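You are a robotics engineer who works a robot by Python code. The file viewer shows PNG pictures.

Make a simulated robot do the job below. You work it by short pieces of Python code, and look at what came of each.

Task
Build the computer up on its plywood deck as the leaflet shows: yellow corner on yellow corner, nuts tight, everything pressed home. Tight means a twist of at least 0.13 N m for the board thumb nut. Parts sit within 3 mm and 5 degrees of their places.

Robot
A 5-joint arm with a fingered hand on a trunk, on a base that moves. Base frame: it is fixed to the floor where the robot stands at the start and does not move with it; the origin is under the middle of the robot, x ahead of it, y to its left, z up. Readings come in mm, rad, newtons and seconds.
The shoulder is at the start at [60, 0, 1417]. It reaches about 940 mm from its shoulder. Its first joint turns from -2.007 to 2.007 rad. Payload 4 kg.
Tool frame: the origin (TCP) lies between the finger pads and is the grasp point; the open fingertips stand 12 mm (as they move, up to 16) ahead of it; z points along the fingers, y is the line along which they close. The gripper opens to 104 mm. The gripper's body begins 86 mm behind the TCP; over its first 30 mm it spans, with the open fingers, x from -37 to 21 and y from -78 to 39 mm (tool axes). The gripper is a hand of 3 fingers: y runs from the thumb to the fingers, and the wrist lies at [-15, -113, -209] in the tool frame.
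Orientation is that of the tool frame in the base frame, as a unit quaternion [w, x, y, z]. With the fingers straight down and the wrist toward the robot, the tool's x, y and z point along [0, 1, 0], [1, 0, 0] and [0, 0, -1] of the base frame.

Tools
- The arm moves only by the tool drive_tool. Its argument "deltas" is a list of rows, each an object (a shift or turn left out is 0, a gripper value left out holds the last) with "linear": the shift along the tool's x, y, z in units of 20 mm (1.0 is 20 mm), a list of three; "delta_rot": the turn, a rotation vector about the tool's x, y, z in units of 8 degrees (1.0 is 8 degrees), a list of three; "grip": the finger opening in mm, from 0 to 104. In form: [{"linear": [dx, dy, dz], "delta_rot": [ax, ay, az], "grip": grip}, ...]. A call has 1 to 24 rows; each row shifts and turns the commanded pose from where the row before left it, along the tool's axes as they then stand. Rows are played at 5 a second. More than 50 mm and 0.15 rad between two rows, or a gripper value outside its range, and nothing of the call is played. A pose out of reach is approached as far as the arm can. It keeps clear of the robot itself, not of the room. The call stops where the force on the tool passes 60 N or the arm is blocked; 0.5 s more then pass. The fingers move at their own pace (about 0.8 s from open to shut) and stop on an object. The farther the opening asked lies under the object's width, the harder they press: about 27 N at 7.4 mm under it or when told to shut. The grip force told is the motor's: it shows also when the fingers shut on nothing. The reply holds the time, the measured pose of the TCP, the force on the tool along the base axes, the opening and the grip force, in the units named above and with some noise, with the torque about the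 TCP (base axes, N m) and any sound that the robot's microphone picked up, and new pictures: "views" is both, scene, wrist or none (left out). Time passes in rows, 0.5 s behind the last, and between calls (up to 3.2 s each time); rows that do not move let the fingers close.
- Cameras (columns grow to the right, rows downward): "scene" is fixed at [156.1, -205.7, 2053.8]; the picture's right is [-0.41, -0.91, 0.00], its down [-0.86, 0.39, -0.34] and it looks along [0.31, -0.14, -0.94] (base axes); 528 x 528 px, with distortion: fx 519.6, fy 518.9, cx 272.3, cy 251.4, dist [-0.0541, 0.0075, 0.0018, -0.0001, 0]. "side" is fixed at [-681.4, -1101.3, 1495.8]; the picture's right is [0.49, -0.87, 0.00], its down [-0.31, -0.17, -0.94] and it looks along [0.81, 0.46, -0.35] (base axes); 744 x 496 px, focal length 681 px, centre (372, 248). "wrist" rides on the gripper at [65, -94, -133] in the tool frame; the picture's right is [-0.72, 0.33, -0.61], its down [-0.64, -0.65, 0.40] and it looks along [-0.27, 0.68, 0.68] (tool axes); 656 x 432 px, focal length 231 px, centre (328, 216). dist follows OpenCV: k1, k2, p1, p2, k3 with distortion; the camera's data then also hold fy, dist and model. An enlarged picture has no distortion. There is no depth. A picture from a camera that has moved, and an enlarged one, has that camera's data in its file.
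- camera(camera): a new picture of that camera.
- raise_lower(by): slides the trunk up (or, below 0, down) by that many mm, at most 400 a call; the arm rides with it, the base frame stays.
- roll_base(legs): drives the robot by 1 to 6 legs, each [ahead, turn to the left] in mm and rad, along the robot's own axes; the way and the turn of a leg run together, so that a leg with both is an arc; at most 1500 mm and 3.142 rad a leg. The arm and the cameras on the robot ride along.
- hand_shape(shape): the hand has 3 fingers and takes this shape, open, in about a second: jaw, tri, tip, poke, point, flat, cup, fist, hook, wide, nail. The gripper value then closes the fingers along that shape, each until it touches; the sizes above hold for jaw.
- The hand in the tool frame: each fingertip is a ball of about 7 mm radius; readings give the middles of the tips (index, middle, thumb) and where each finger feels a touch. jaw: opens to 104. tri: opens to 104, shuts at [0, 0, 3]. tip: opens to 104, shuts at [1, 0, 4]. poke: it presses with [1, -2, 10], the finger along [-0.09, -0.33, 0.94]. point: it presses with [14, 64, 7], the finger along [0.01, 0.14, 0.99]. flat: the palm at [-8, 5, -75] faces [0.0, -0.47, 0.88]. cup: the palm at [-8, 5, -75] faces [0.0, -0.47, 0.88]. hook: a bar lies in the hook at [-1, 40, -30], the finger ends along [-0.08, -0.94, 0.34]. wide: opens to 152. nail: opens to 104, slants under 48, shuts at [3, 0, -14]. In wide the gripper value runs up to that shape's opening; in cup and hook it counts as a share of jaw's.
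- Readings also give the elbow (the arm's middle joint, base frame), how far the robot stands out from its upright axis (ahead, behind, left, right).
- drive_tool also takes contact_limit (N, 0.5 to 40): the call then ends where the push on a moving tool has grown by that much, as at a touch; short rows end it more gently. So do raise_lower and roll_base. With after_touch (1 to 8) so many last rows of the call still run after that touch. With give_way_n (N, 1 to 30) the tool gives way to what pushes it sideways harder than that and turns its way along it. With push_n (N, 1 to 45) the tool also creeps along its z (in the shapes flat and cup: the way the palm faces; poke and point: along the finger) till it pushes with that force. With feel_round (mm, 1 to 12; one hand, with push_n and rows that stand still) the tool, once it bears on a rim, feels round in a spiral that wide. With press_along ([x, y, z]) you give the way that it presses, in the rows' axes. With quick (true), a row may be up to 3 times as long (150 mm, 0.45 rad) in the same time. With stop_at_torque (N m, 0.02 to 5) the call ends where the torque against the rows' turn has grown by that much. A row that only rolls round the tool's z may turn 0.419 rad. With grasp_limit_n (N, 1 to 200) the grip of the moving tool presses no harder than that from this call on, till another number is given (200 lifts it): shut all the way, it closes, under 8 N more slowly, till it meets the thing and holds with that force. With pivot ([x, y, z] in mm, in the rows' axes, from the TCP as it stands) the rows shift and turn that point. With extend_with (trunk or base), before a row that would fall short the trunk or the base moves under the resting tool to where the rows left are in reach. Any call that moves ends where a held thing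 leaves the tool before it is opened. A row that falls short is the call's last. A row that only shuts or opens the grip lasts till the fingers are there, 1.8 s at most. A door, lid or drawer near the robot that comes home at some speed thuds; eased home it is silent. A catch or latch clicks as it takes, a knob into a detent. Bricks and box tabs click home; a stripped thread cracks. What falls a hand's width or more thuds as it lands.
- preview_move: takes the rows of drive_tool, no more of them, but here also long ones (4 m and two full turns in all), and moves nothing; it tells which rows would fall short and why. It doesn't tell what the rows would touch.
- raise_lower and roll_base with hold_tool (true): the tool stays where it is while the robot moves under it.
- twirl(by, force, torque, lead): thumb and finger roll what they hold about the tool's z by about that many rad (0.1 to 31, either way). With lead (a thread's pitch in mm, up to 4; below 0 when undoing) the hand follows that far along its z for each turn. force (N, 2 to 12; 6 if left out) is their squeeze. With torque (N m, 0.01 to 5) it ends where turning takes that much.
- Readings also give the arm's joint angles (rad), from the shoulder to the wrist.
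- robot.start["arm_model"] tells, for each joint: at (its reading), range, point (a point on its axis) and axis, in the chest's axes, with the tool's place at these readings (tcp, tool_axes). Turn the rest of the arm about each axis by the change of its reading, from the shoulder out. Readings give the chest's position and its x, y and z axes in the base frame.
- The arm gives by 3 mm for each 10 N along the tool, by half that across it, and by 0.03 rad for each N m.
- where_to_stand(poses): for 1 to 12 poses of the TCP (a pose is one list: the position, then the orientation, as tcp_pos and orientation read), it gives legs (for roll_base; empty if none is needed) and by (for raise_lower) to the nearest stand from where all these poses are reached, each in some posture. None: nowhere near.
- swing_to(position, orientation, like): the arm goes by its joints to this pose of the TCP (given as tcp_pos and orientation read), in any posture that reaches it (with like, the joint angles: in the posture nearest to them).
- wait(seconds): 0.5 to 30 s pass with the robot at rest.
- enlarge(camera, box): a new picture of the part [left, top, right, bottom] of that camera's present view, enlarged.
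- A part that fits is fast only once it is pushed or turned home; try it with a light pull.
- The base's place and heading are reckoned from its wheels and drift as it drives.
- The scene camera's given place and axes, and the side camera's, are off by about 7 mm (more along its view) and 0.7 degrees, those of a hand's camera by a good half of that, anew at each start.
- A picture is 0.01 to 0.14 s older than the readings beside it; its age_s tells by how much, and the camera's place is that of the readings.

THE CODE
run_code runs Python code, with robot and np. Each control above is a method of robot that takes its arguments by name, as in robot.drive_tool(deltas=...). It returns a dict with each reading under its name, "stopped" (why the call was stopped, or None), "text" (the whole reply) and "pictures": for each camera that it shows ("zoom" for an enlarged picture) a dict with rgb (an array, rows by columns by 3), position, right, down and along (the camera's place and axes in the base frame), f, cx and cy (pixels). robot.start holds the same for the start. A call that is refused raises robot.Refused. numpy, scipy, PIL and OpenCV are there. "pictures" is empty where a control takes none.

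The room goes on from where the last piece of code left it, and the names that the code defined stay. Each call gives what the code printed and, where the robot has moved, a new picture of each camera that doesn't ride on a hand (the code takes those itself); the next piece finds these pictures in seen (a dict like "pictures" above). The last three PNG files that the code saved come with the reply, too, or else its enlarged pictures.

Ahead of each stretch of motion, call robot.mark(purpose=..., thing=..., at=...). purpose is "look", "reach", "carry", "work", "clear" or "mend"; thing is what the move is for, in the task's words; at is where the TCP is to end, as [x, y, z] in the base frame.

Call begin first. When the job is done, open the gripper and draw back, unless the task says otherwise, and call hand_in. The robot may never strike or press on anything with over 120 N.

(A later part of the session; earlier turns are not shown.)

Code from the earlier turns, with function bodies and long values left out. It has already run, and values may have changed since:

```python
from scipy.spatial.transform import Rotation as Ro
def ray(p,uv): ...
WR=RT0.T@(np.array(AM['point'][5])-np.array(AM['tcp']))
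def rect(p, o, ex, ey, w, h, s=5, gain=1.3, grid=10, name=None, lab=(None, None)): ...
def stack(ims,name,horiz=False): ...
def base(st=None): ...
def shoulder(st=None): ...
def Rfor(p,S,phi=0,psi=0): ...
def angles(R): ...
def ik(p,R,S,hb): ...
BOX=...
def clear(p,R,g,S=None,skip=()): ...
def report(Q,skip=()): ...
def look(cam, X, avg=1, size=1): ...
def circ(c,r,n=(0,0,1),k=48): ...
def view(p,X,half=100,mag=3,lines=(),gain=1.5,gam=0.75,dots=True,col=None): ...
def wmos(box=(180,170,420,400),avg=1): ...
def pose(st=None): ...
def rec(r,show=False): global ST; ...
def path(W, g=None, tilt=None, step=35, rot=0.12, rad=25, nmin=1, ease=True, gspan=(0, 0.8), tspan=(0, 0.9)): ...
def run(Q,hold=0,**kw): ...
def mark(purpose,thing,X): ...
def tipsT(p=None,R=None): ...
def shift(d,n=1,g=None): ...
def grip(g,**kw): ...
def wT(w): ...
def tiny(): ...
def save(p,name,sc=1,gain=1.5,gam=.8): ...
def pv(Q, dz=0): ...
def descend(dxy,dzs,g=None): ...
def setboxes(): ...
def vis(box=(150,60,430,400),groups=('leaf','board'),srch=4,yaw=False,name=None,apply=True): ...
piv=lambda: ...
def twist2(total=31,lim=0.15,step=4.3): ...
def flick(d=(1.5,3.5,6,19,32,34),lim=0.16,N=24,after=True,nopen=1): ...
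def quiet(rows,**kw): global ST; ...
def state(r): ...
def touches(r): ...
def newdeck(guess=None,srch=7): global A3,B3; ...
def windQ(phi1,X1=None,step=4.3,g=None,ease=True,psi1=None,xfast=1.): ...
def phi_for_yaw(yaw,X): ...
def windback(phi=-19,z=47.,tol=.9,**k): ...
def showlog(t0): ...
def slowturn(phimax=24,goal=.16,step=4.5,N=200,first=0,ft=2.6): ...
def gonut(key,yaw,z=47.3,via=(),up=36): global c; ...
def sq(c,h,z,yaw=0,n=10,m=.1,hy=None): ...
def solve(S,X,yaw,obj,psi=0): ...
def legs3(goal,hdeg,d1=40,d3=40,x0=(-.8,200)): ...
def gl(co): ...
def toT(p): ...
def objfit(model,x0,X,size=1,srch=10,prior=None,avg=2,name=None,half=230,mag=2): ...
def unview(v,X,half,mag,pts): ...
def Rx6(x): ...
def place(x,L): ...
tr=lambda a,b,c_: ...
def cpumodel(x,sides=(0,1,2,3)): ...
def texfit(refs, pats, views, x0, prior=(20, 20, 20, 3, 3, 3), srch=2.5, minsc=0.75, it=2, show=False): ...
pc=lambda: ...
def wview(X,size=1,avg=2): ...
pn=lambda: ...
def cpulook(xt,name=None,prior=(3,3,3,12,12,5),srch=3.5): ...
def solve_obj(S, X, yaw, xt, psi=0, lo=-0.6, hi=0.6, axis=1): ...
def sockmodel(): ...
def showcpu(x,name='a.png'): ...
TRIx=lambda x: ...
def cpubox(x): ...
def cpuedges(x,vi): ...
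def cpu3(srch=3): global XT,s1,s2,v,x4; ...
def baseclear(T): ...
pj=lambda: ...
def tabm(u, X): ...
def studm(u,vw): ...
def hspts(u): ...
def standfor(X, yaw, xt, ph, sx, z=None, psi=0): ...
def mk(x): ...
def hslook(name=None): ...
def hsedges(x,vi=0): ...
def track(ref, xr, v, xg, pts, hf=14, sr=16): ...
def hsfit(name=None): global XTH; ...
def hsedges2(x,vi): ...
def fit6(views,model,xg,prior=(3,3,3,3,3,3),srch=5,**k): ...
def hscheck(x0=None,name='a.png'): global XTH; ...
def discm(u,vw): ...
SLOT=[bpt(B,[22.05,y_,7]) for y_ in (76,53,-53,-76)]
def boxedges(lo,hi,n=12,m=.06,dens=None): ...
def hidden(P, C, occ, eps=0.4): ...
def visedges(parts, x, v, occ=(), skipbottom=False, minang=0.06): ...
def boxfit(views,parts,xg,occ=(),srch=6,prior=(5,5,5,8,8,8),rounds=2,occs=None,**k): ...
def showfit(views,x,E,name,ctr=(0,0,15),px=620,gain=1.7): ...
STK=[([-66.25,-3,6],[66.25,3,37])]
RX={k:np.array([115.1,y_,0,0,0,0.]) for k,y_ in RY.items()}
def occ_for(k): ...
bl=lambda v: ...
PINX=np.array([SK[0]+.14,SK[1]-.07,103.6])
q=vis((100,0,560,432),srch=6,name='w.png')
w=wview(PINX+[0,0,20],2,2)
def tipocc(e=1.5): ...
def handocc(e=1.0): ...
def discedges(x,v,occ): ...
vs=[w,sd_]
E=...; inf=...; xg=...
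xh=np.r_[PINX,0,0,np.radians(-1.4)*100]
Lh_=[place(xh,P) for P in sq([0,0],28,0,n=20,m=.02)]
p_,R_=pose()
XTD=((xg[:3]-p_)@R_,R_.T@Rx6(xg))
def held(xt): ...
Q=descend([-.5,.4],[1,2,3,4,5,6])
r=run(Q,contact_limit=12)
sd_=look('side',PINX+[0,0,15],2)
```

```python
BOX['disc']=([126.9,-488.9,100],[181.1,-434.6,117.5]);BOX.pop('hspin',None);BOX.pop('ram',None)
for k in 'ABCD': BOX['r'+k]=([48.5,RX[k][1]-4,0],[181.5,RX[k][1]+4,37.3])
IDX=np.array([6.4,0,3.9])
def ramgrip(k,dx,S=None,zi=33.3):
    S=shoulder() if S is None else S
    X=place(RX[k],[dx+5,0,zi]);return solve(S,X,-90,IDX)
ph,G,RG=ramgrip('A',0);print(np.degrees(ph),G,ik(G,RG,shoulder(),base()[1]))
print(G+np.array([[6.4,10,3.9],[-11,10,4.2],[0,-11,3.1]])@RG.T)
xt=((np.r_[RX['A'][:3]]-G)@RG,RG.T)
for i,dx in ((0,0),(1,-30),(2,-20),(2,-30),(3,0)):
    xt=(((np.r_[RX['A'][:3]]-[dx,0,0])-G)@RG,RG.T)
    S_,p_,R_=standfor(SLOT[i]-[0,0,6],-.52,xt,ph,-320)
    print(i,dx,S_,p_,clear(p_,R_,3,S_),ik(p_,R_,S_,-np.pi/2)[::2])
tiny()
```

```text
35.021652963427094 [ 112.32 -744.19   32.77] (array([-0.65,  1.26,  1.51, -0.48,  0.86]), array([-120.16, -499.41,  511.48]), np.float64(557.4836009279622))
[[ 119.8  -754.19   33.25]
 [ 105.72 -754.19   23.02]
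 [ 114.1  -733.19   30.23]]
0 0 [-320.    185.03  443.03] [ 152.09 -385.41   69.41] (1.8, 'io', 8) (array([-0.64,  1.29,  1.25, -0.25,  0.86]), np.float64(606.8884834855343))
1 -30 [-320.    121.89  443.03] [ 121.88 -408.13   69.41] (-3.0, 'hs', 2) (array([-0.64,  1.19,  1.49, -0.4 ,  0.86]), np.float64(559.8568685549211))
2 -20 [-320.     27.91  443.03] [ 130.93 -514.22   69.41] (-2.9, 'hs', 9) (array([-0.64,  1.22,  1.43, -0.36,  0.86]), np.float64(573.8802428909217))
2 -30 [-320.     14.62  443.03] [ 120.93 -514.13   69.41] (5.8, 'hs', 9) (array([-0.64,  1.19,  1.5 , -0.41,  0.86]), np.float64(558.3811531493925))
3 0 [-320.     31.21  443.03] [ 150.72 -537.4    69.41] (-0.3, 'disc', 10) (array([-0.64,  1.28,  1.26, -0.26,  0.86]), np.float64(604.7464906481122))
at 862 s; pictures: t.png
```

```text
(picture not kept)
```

```python
p_,R_=pose()
mark('clear','brown disc',p_+[0,0,35])
Q=shift([0,0,1.5],1,58)+shift([0,0,3],1,64)+shift([0,0,8],1,64)
r=run(Q,grasp_limit_n=200)
ph,G,RG=ramgrip('A',-30);print(np.degrees(ph),G)
p_,R_=pose()
Q=path([p_+[0,0,42],[115,-640,150],G+[-8,4,60],G+[0,0,25]],g=17,tilt=(ph,0),rad=40,gspan=(.15,.75),tspan=(.1,.85));report(Q[2:]);print(pv(Q))
mark('reach','RAM stick',G)
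r=run(Q,hold=1);print(r['fingertips'])
q=vis((100,0,560,432),srch=6,name='w.png')
```

```text
T [ 155.46 -460.16  118.47] ypp [-26.99   0.07  -0.11] F [-0.19 -0.83 -0.2 ] gap 63.7 gf 0.1 stops so far: 1
32.14077181589588 [  82.3  -744.24   33.18]
rows 13 clear (9.6, 'rA', 1, 12) | q (array([-1.  ,  0.71,  1.63, -0.47,  0.07]), array([-0.61,  1.15,  2.01, -0.23,  0.81]), 531)
every row is in reach
T [  82.83 -743.2    57.21] ypp [-89.95  32.06   0.19] F [-0.3  -0.04 -0.2 ] gap 17.7 gf 0.1 stops so far: 1
[[5.9, 14.7, 3.7], [-11.2, 16.5, 4.0], [-0.3, -16.2, 3.2]]
few 0
at 867 s; pictures: scene, side, 5413_zoom.png, 5414_zoom.png, 5415_zoom.png
```

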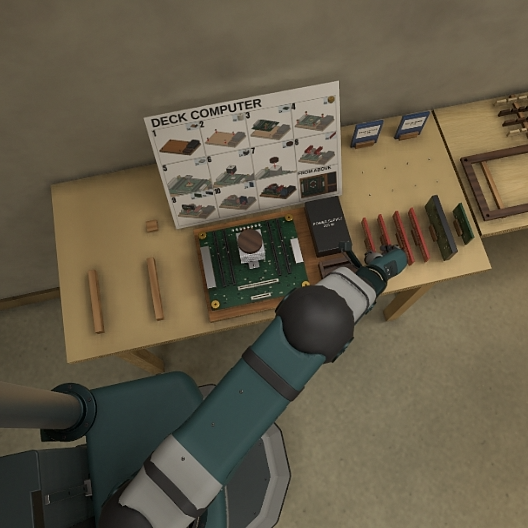

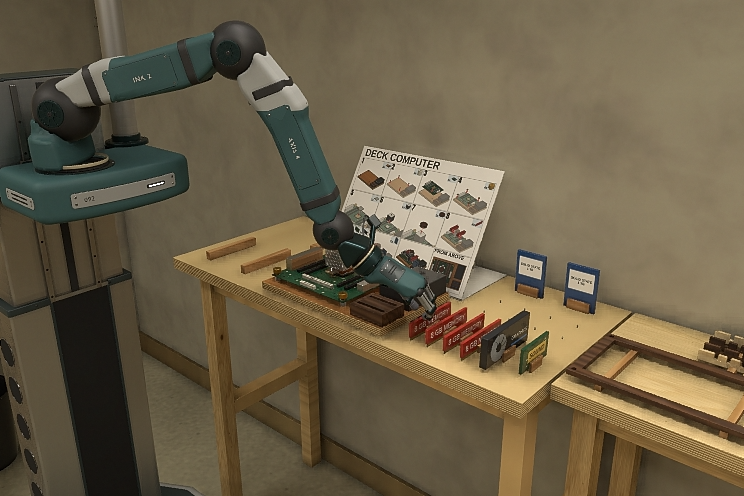

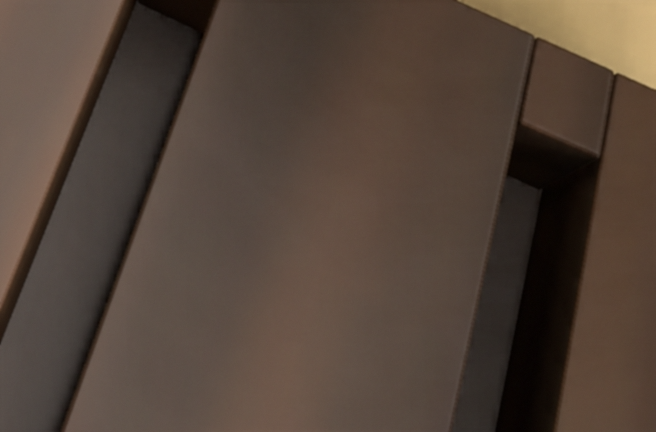

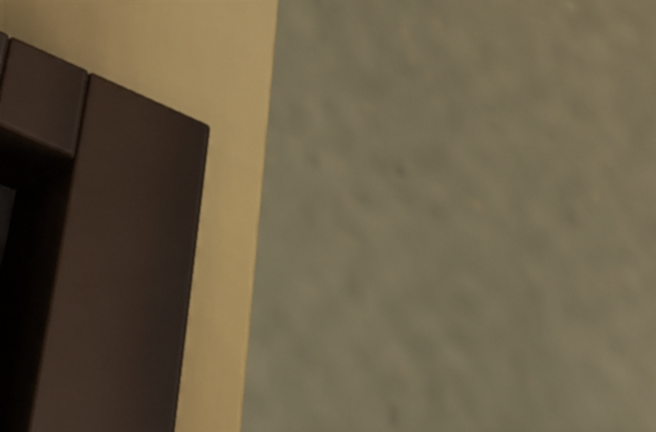

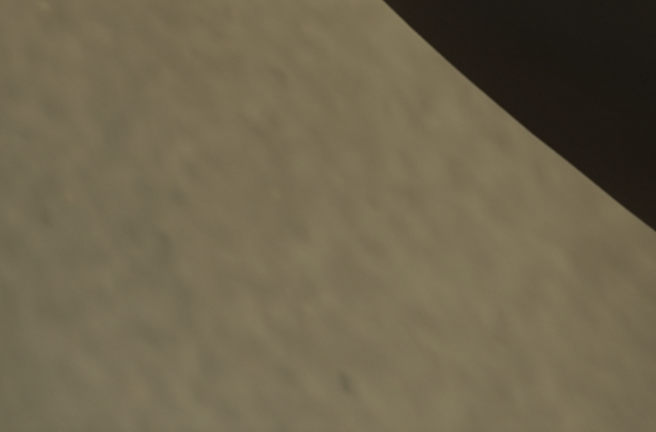

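```python
W867=wT(wmos((0,0,480,432),1));save(W867,'b.png',.5,1.8,.8)
def handbody():
    p_,R_=pose();return [(p_+R_@np.array(a[:3],float),a[3]) for a in [(0,-52,-92,26),(10,12,-88,20),(-20,8,-88,20),(0,-15,-108,30),(0,-20,-80,30),(-15,-71,-153,41),(0,-45,-128,26),(10,25,-60,16),(-14,25,-60,16)]]
ims=[]
for k in 'AB':
    x_,inf,E=boxfit([W867],STK,RX[k],occ_for(k)+handocc()+handbody(),srch=14,prior=(3,3,3,.5,.5,.5));print(k,x_-RX[k],inf)
    ims+=showfit([W867],x_,E,None,px=800)
sd_=look('side',[85,-745,50],2);ims.append(view(sd_,[85,-745,50],160,2.5,bl(sd_),gain=1.8))
stack(ims[::2],'a.png',True)
```

```text
A [ 0.06  0.26 -0.72 -1.89 -0.13  0.32] (83, 76, 0.29)
B [-1.06  1.58  0.28 -2.03 -0.11  0.25] (84, 83, 0.28)
at 867 s; pictures: b.png, a.png
```

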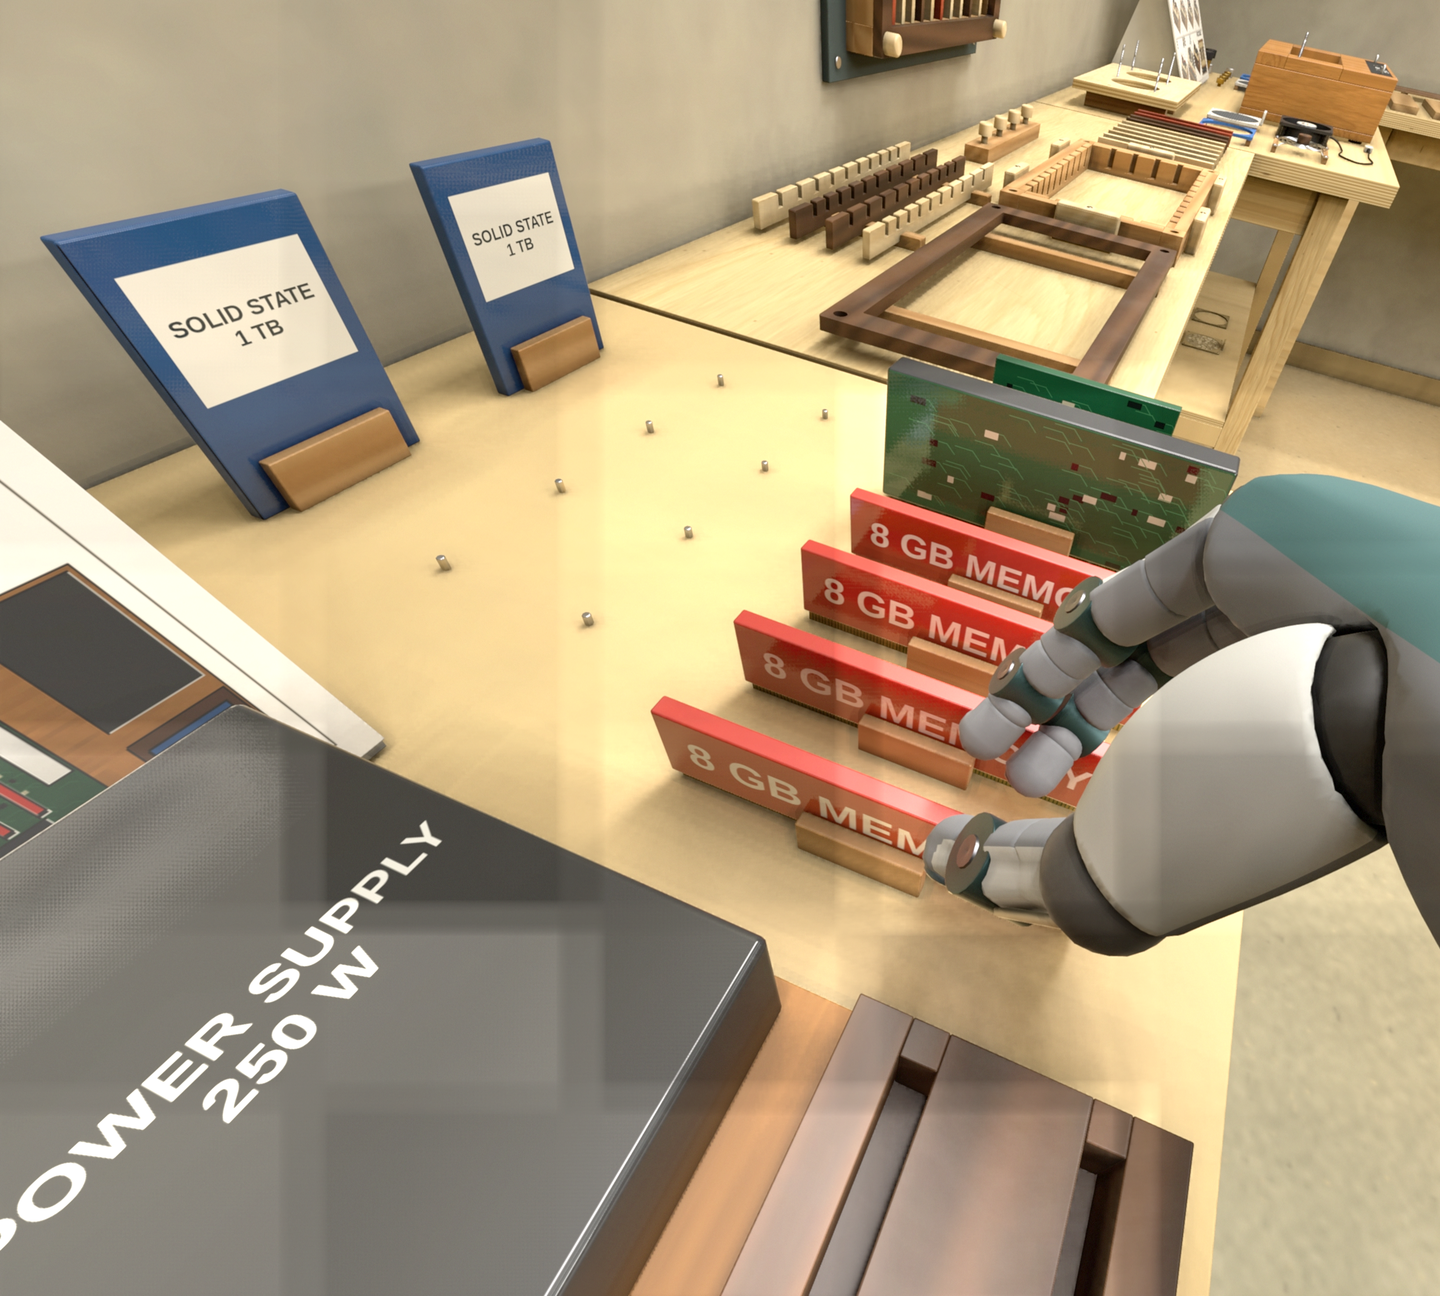

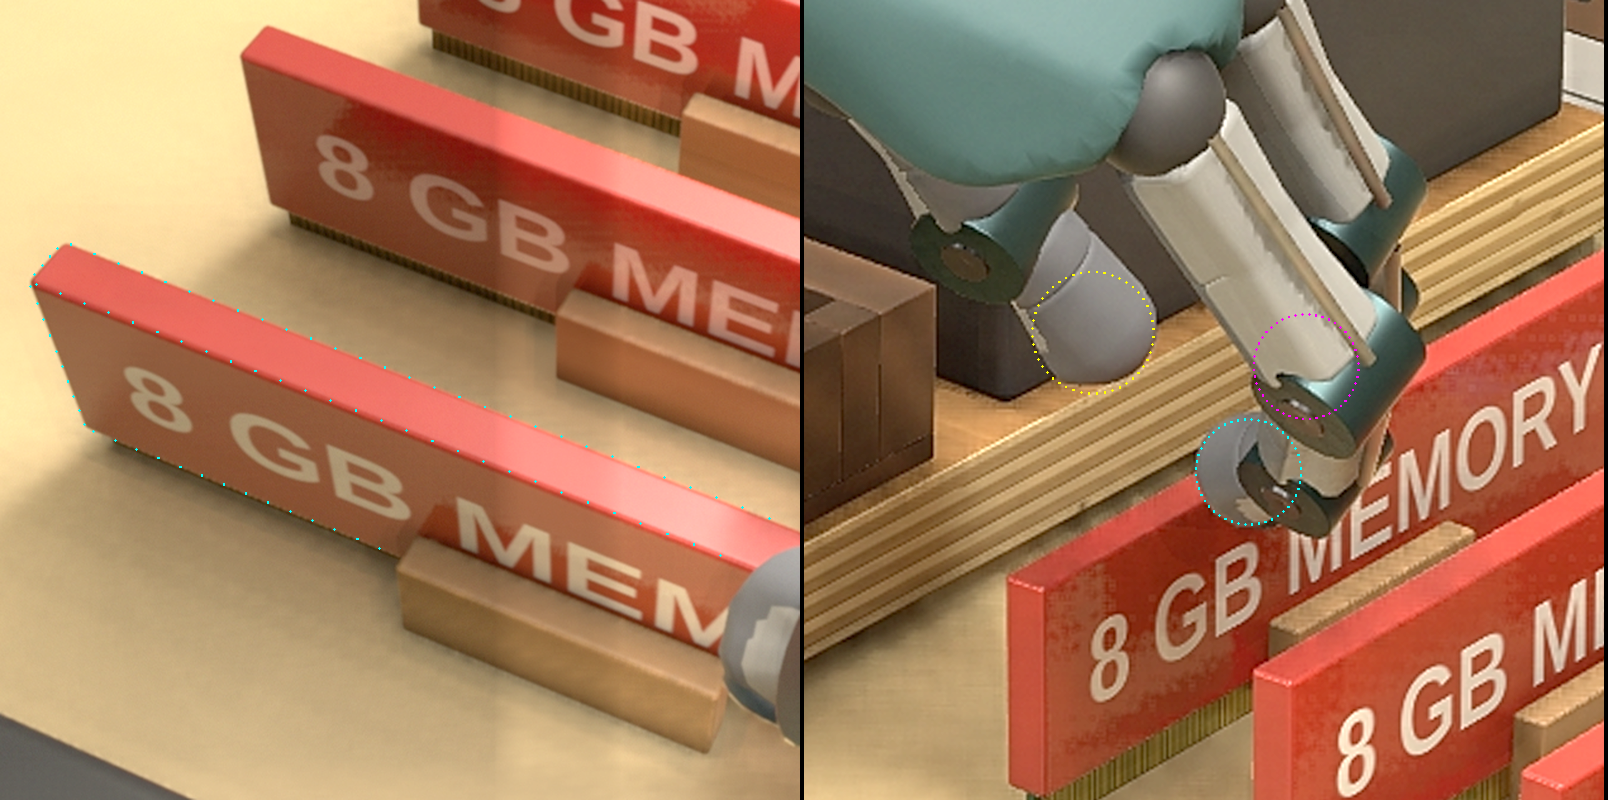

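```python
p_,R_=pose();ph,G,RG=ramgrip('A',-30);G=G+[0,.3,-.3]
Q=[(p_+(G-p_)*k,Rfor(p_+(G-p_)*k,shoulder(),ph,0),None) for k in (.3,.6,.82,.95,1)]
r=run(Q,contact_limit=4);print(r['stopped'],tipsT())
sd_=look('side',[85,-745,40],2);view(sd_,[85,-745,40],160,2.5,bl(sd_),gain=1.8).save('a.png')
```

```text
T [  81.01 -745.07   36.26] ypp [-90.05  32.05  -0.02] F [0.03 1.92 0.9 ] gap 17.3 gf 0.0 touch: [-, [-13.1, 40.1, -10.3], -] stops so far: 1 stopped in row 5: the force on the tool changed by as much as was asked; the commanded pose now lies on the row's line, as far along as the tool got
stopped in row 5: the force on the tool changed by as much as was asked; the commanded pose now lies on the row's line, as far along as the tool got [[  87.96 -759.77   36.27]
 [  73.3  -759.76   26.14]
 [  82.47 -728.87   33.39]]
at 869 s; pictures: scene, side, a.png
```

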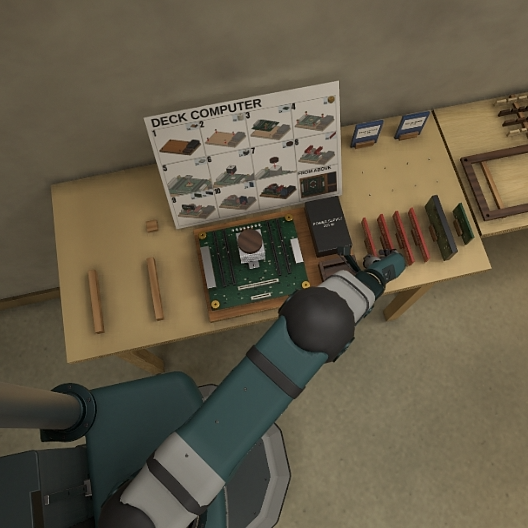

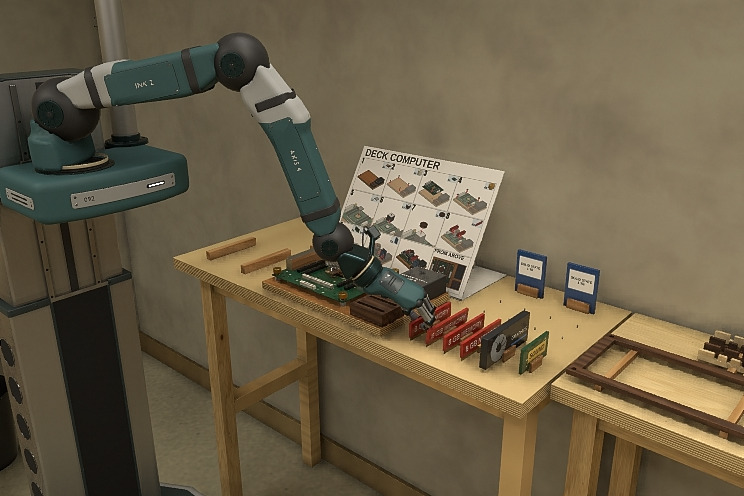

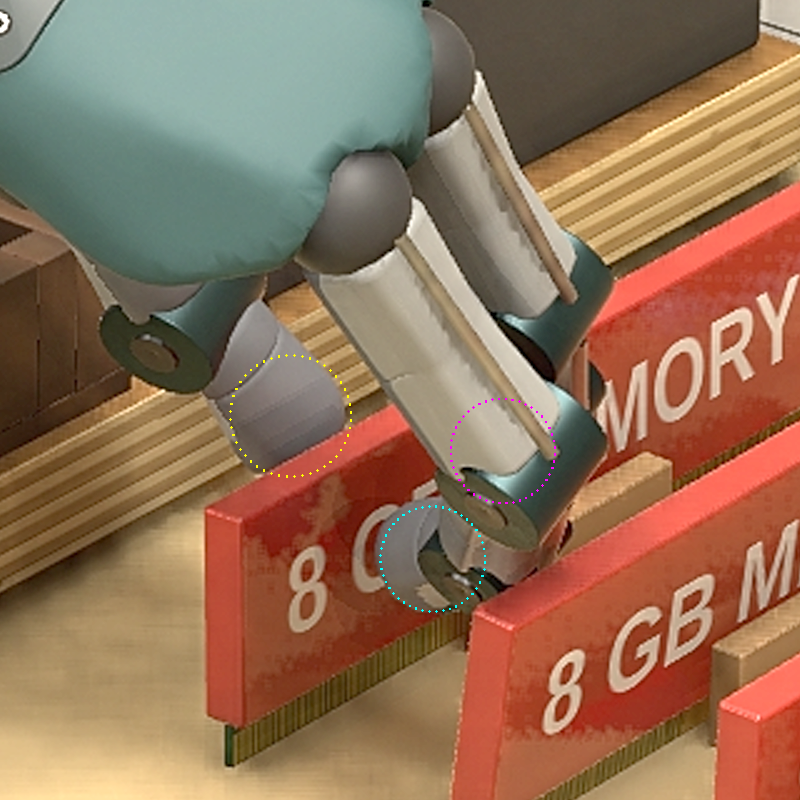

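```python
def ontool(v,uv,ax,val):
    p_,R_=pose();o,d=ray(v,uv);o=(o-p_)@R_;d=d@R_;return o+d*(val-o[ax])/d[ax]
for uv in unview(sd_,[85,-745,40],160,2.5,[(462,580),(487,517)]): print('mid',[ontool(sd_,uv,0,x_) for x_ in (-17,-19,-21)])
for uv in unview(sd_,[85,-745,40],160,2.5,[(153,352)]): print('thumb',[ontool(sd_,uv,0,x_) for x_ in (-7,-9)])
print(ST['fingertips'])
p_,R_=pose()
w=wview(p_+R_@[0,10,-15],2,1);sc_=look('scene',p_+R_@[0,10,-15],2)
stack([view(w,p_+R_@[0,10,-15],400,1.1,gain=2),view(sc_,p_+R_@[0,10,-15],150,3,bl(sc_),gain=2)],'a.png',True)
sdB=look('side',[115,-785,20],2)
x_,inf,E=boxfit([sdB,look('scene',[115,-785,20],2)],STK,RX['B']+[0,0,0,5,0,0],occ_for('B')+handocc(6)+handbody(),srch=10);print(x_[:3],np.degrees(x_[3:]/100),inf)
```

```text
mid [array([-17.  ,  25.88,  -3.44]), array([-19.  ,  28.82,  -7.66]), array([-21.  ,  31.75, -11.88])]
mid [array([-17.  ,  37.5 , -23.46]), array([-19.  ,  40.39, -27.6 ]), array([-21.  ,  43.28, -31.73])]
thumb [array([ -7.  , -27.77, -14.17]), array([ -9.  , -24.67, -18.27])]
[[5.9, 14.7, 3.7], [-11.9, 14.7, 4.5], [-0.3, -16.2, 3.2]]
[ 115.11 -783.41    0.06] [6.87 0.14 0.05] (226, 198, 0.25)
at 869 s; pictures: a.png
```

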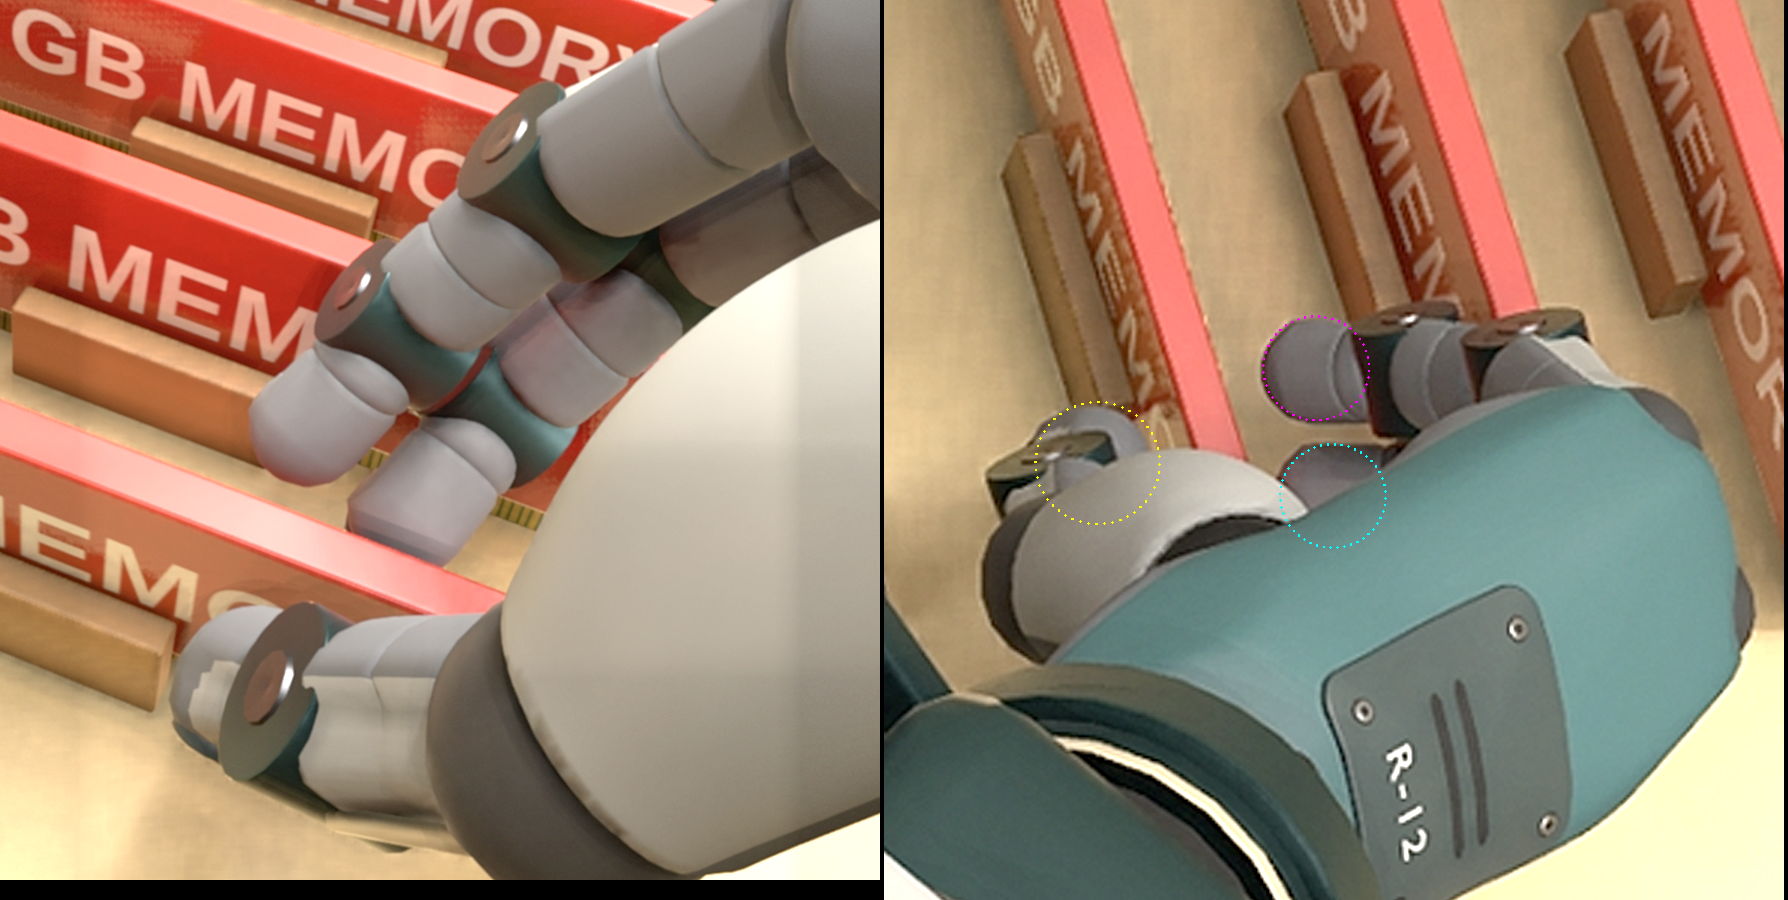

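```python
Q=shift([.5,1.5,0],1,10.5)+shift([.8,1.5,-1.6],1,None)+shift([1,1.5,-3.2],1,None)
r=run(Q,contact_limit=4);print(r['stopped'],tipsT())
if not r['stopped']:
    r=grip(0,grasp_limit_n=22);print(r['fingertips'],touches(r));print(tipsT())
sd_=look('side',[85,-745,40],2);p_,R_=pose();w=wview(p_+R_@[0,10,-15],2,1)
stack([view(w,p_+R_@[0,10,-15],400,1.1,gain=2),view(sd_,[85,-745,40],160,2.5,bl(sd_),gain=1.8)],'a.png',True)
```

```text
T [  83.49 -744.18   35.28] ypp [-89.87  32.12  -0.04] F [-1.02 -0.65  1.3 ] gap 12.0 gf 9.8 touch: [[5.9, 3.8, 1.7], [-10.6, 4.0, 3.4], [0.4, -1.3, 1.0]] stops so far: 1 stopped in row 3: the force on the tool changed by as much as was asked; the commanded pose now lies on the row's line, as far along as the tool got
stopped in row 3: the force on the tool changed by as much as was asked; the commanded pose now lies on the row's line, as far along as the tool got [[  89.27 -753.17   36.66]
 [  75.97 -754.41   27.01]
 [  85.21 -735.58   34.95]]
at 870 s; pictures: scene, side, a.png
```

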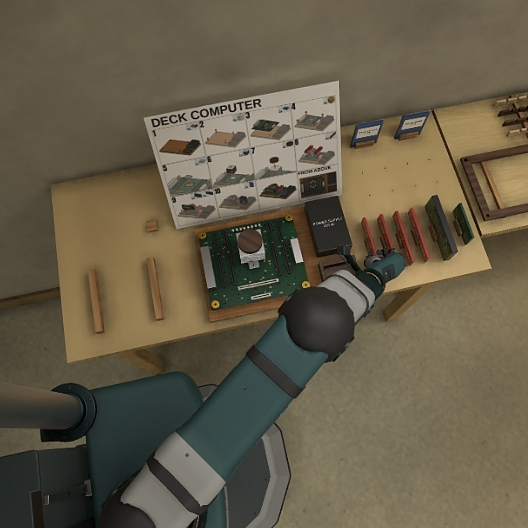

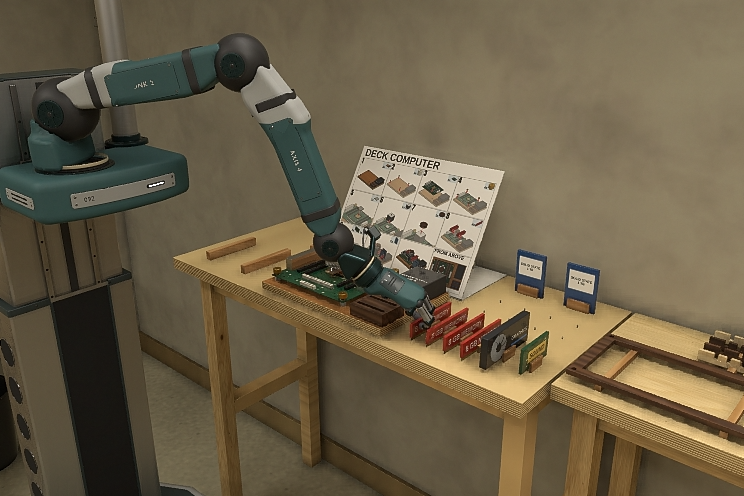

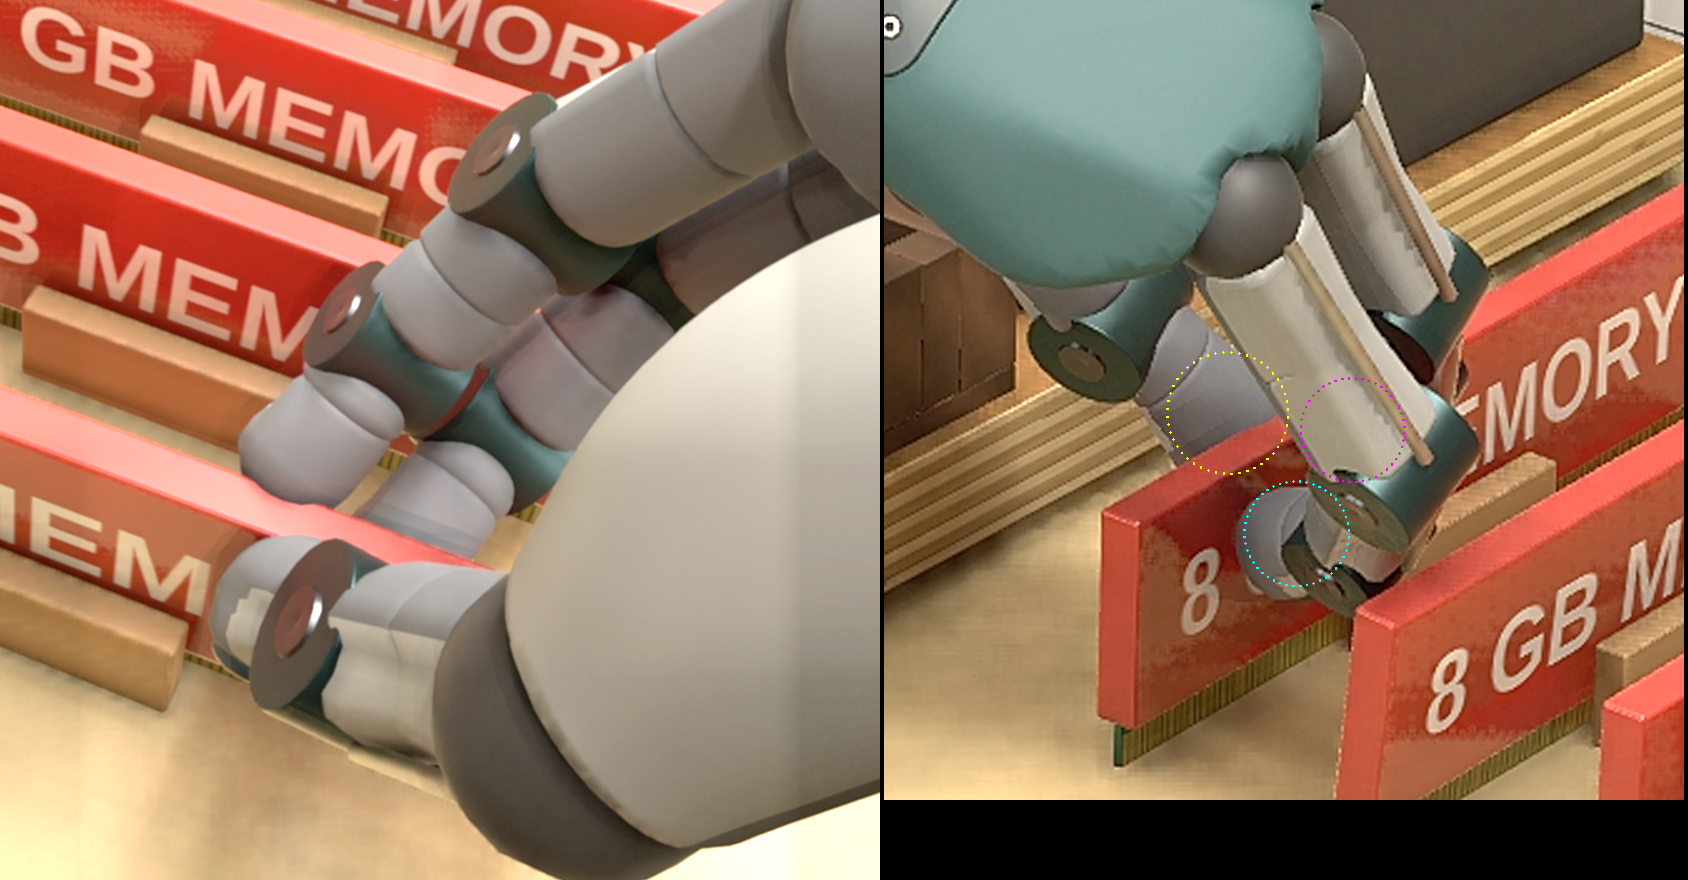

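```python
print(ST['text']);print(robot.camera(camera='wrist')['text']);tiny()
```

```text
time_s: 869.9
tcp_pos: [437.9, -576.5, 895.3]
orientation: [0.019, 0.959, -0.066, 0.276]
force: [-1.1, -0.5, 1.3]
moment: [-0.01, 0.02, -0.03]
finger_gap: 12.0
grip_force: 9.8
shape: jaw
fingertips: [[5.6, 9.0, 1.9], [-10.8, 10.2, 3.0], [1.3, -8.6, 1.2]]
touch: [[5.9, 3.8, 1.7], [-10.6, 4.0, 3.4], [0.4, -1.3, 1.0]]
joint angles: [-0.618, 1.215, 0.0, 1.587, 0.0, -0.489, 0.806]
elbow: [260.2, -312.0, 1386.4]
joints allow a turn about the tool's z of: [0.0, 0.0]
trunk travel left (down, up): [-816.0, 174.0]
robot x, y, heading: [117.0, 41.7, -1.715]
stands out: [620.0, 286.0, 423.0, 326.0]
chest position: [116.7, 44.3, 1303.2]
chest axes: [[-0.1406, -0.9901, 0.0], [0.9901, -0.1406, -0.0001], [0.0001, 0.0, 1.0]]
stops so far: 1
stopped in row 3: the force on the tool changed by as much as was asked; the commanded pose now lies on the row's line, as far along as the tool got
taken
at 870 s; pictures: t.png
```

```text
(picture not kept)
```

```python
mark('mend','RAM stick',G)
p_,R_=pose();d=G+[0,.4,-.2]-p_;print(d)
Q=shift([0,.6,0],1,15)+shift([0,.7,-.2],1)+shift([d[0]*.6,.7,d[2]*.6],1)+shift(d,1)
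r=run(Q,hold=1);print(r['stopped'],r['fingertips'],tipsT())
```

```text
[-1.19  0.64 -2.6 ]
T [  82.42 -742.67   33.21] ypp [-89.87  32.09   0.  ] F [-0.28 -0.14 -0.1 ] gap 14.7 gf 0.0 stops so far: 1
None [[6.0, 10.5, 3.0], [-11.8, 12.3, 2.4], [-0.7, -9.9, 0.7]] [[  89.12 -753.15   33.86]
 [  73.73 -754.99   24.91]
 [  82.18 -732.77   32.25]]
at 871 s; pictures: scene, side
```

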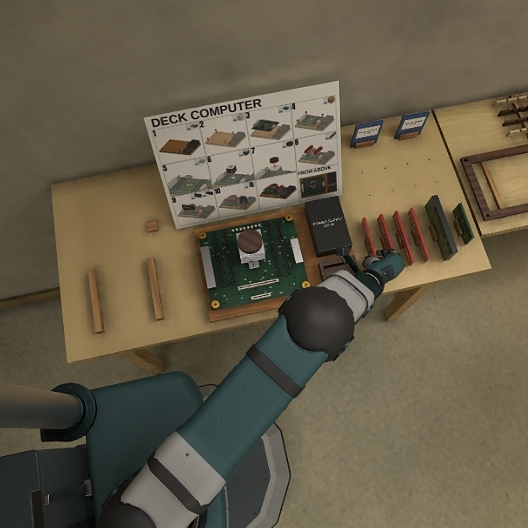

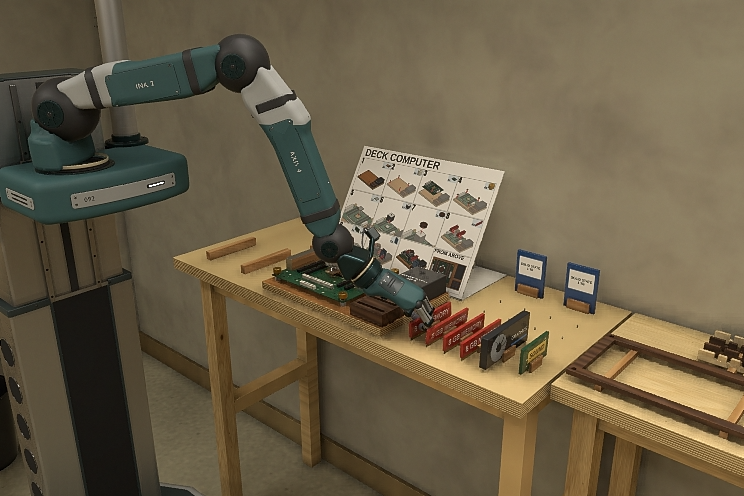

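```python
mark('reach','RAM stick',G)
r=run(shift([0,-1.0,-.4],1,0),grasp_limit_n=22);r=rec(robot.drive_tool(deltas=[{'grip':0.}]));print(r['fingertips'],touches(r));print(tipsT())
sd_=look('side',[85,-745,40],2);p_,R_=pose();w=wview(p_+R_@[0,10,-15],2,1)
stack([view(w,p_+R_@[0,10,-15],400,1.1,gain=2),view(sd_,[85,-745,40],160,2.5,bl(sd_),gain=1.8)],'a.png',True)
```

```text
T [  81.88 -744.29   32.81] ypp [-89.95  32.02   0.02] F [-0.17 -0.23  0.  ] gap 2.8 gf 3.7 touch: [[5.9, 2.9, 3.8], -, [-0.4, -3.4, 3.7]] stops so far: 1
T [  82.23 -744.66   32.48] ypp [-89.95  32.09  -0.07] F [ 0.49 -0.64 -0.3 ] gap 1.7 gf 22.3 mean force: [0.04, 0.22, 0.29] touch: [[5.6, 3.9, 4.2], [-10.4, 3.9, 4.4], [-0.3, -3.2, 2.9]] stops so far: 1
[[6.3, 8.3, 4.4], [-11.0, 7.9, 4.3], [-0.2, -7.0, 2.6]] [[5.6, 3.9, 4.2], [-10.4, 3.9, 4.4], [-0.3, -3.2, 2.9]]
[[  89.91 -752.95   32.11]
 [  75.2  -752.58   23.  ]
 [  83.43 -737.66   30.16]]
at 872 s; pictures: scene, side, a.png
```

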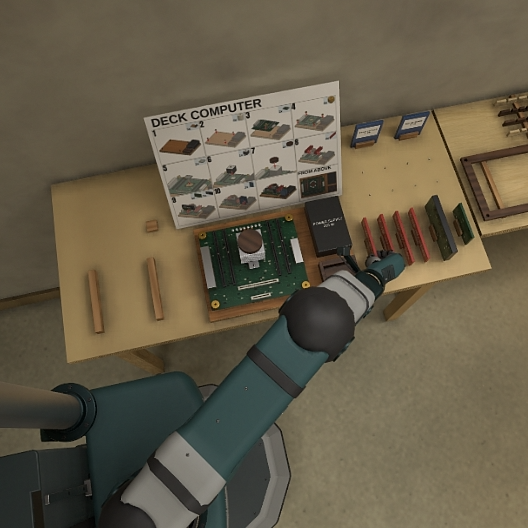

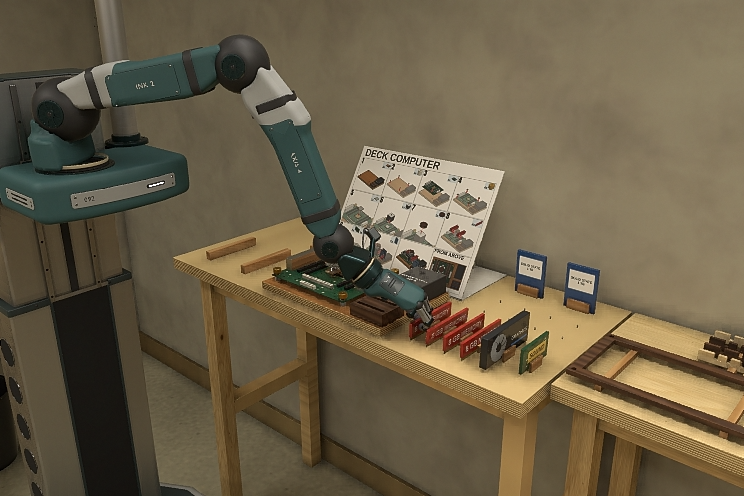

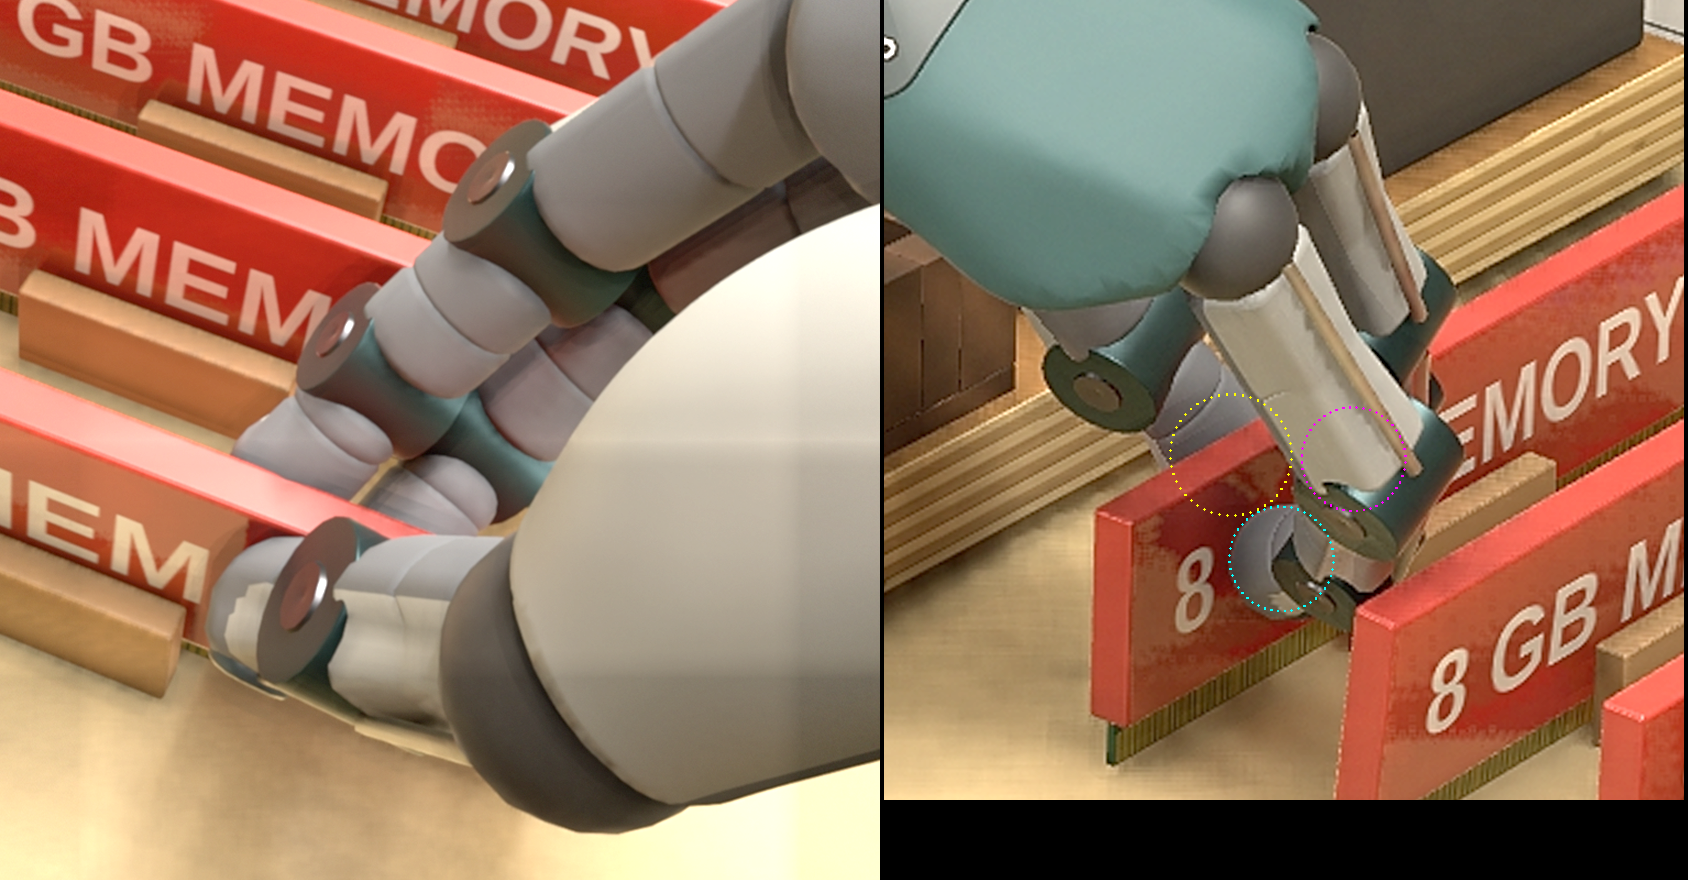

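```python
def stickviews(x,n=2,scene=True):
    c_=place(x,[0,0,18]);vs=[wT(wmos((160,190,400,350),1)),look('side',c_,n)]
    if scene: vs.append(look('scene',c_,n))
    return vs
def armocc():
    p_,R_=pose();S=shoulder();k=ik(p_,R_,S,base()[1]);W=p_+R_@WR
    return [(W+(k[1]-W)*t,62) for t in np.linspace(0,1,8)]+[(S+(k[1]-S)*t,75) for t in np.linspace(0,1,6)]+[(p_+R_@[65,-94,-140],1)]
def handocc(e=1.0):
    p_,R_=pose();t=np.array(ST['fingertips']);out=[]
    for k in range(3):
        J=[t[k],t[k]+[0,14,-12],t[k]+[0,28,-32],np.array([t[k][0]*1.2,22,-72])] if k<2 else [t[k],t[k]+[0,-9,-20],np.array([0,t[k][1]*.5-24,-50]),np.array([0,-40,-92])]
        rr=[7.5,9,10,13] if k<2 else [9.5,11,14,26]
        for i in range(3):
            for u in np.linspace(0,1,6): out.append((p_+R_@(J[i]*(1-u)+J[i+1]*u),rr[i]*(1-u)+rr[i+1]*u+e))
    return out
def totool(x):
    p_,R_=pose();return ((x[:3]-p_)@R_,R_.T@Rx6(x))
XT=totool(RX['A']);p_,R_=pose();ph=angles(R_)[1]
S_,pe,Re=standfor(SLOT[0]-[0,0,6],-.52,XT,ph,shoulder()[0]);print(S_,pe)
E_=pe+shoulder()-S_;E_[2]=168;print(E_)
mark('carry','RAM stick',pe)
Q=path([p_+[0,0,45],E_],rad=22,step=30);Q=shift([0,0,3])+shift([0,0,9])+Q[1:] if Q[1][0][2]-p_[2]>14 else Q
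print([q_[0].round(0) for q_ in Q]);print(pv(Q))
r=run(Q,hold=1);print(r['fingertips'],touches(r))
xg=held(XT);vs=stickviews(xg)
x_,inf,E=boxfit(vs,STK,xg,handocc()+handbody(),srch=10,occs=[[],armocc(),armocc()]);print(x_[:3],np.degrees(x_[3:]/100),inf,x_-xg)
showfit(vs,x_,E,'a.png')
stack([rect(v,place(x_,[-75,-.7*s_,45]),Rx6(x_)[:,0],-Rx6(x_)[:,2],150,52,s=10,gain=2,grid=0) for v,s_ in zip(vs[:2],(-1,1))],'b.png')
```

```text
[-321.93  194.1   442.93] [ 121.99 -385.58   69.12]
[ 121.99 -813.1   168.  ]
[array([  82., -745.,   35.]), array([  82., -745.,   41.]), array([  84., -748.,   77.]), array([  92., -762.,  101.]), array([ 102., -779.,  122.]), array([ 111., -795.,  144.]), array([ 119., -807.,  160.]), array([ 122., -813.,  168.])]
every row is in reach
T [ 121.85 -812.21  168.17] ypp [-90.38  31.98  -0.07] F [-0.13  0.18 -0.3 ] gap 1.7 gf 21.5 touch: [[6.1, 3.6, 4.1], [-10.5, 3.8, 3.6], [0.2, -4.0, 3.3]] stops so far: 1
[[6.3, 8.3, 4.4], [-11.0, 7.9, 4.3], [-0.2, -7.0, 2.6]] [[6.1, 3.6, 4.1], [-10.5, 3.8, 3.6], [0.2, -4.0, 3.3]]
[ 155.21 -810.68  135.85] [ 3.85  0.25 -0.39] (311, 224, 0.78) [ 0.88  1.72  0.27  7.93  0.14 -0.08]
at 875 s; pictures: scene, side, a.png, b.png
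```

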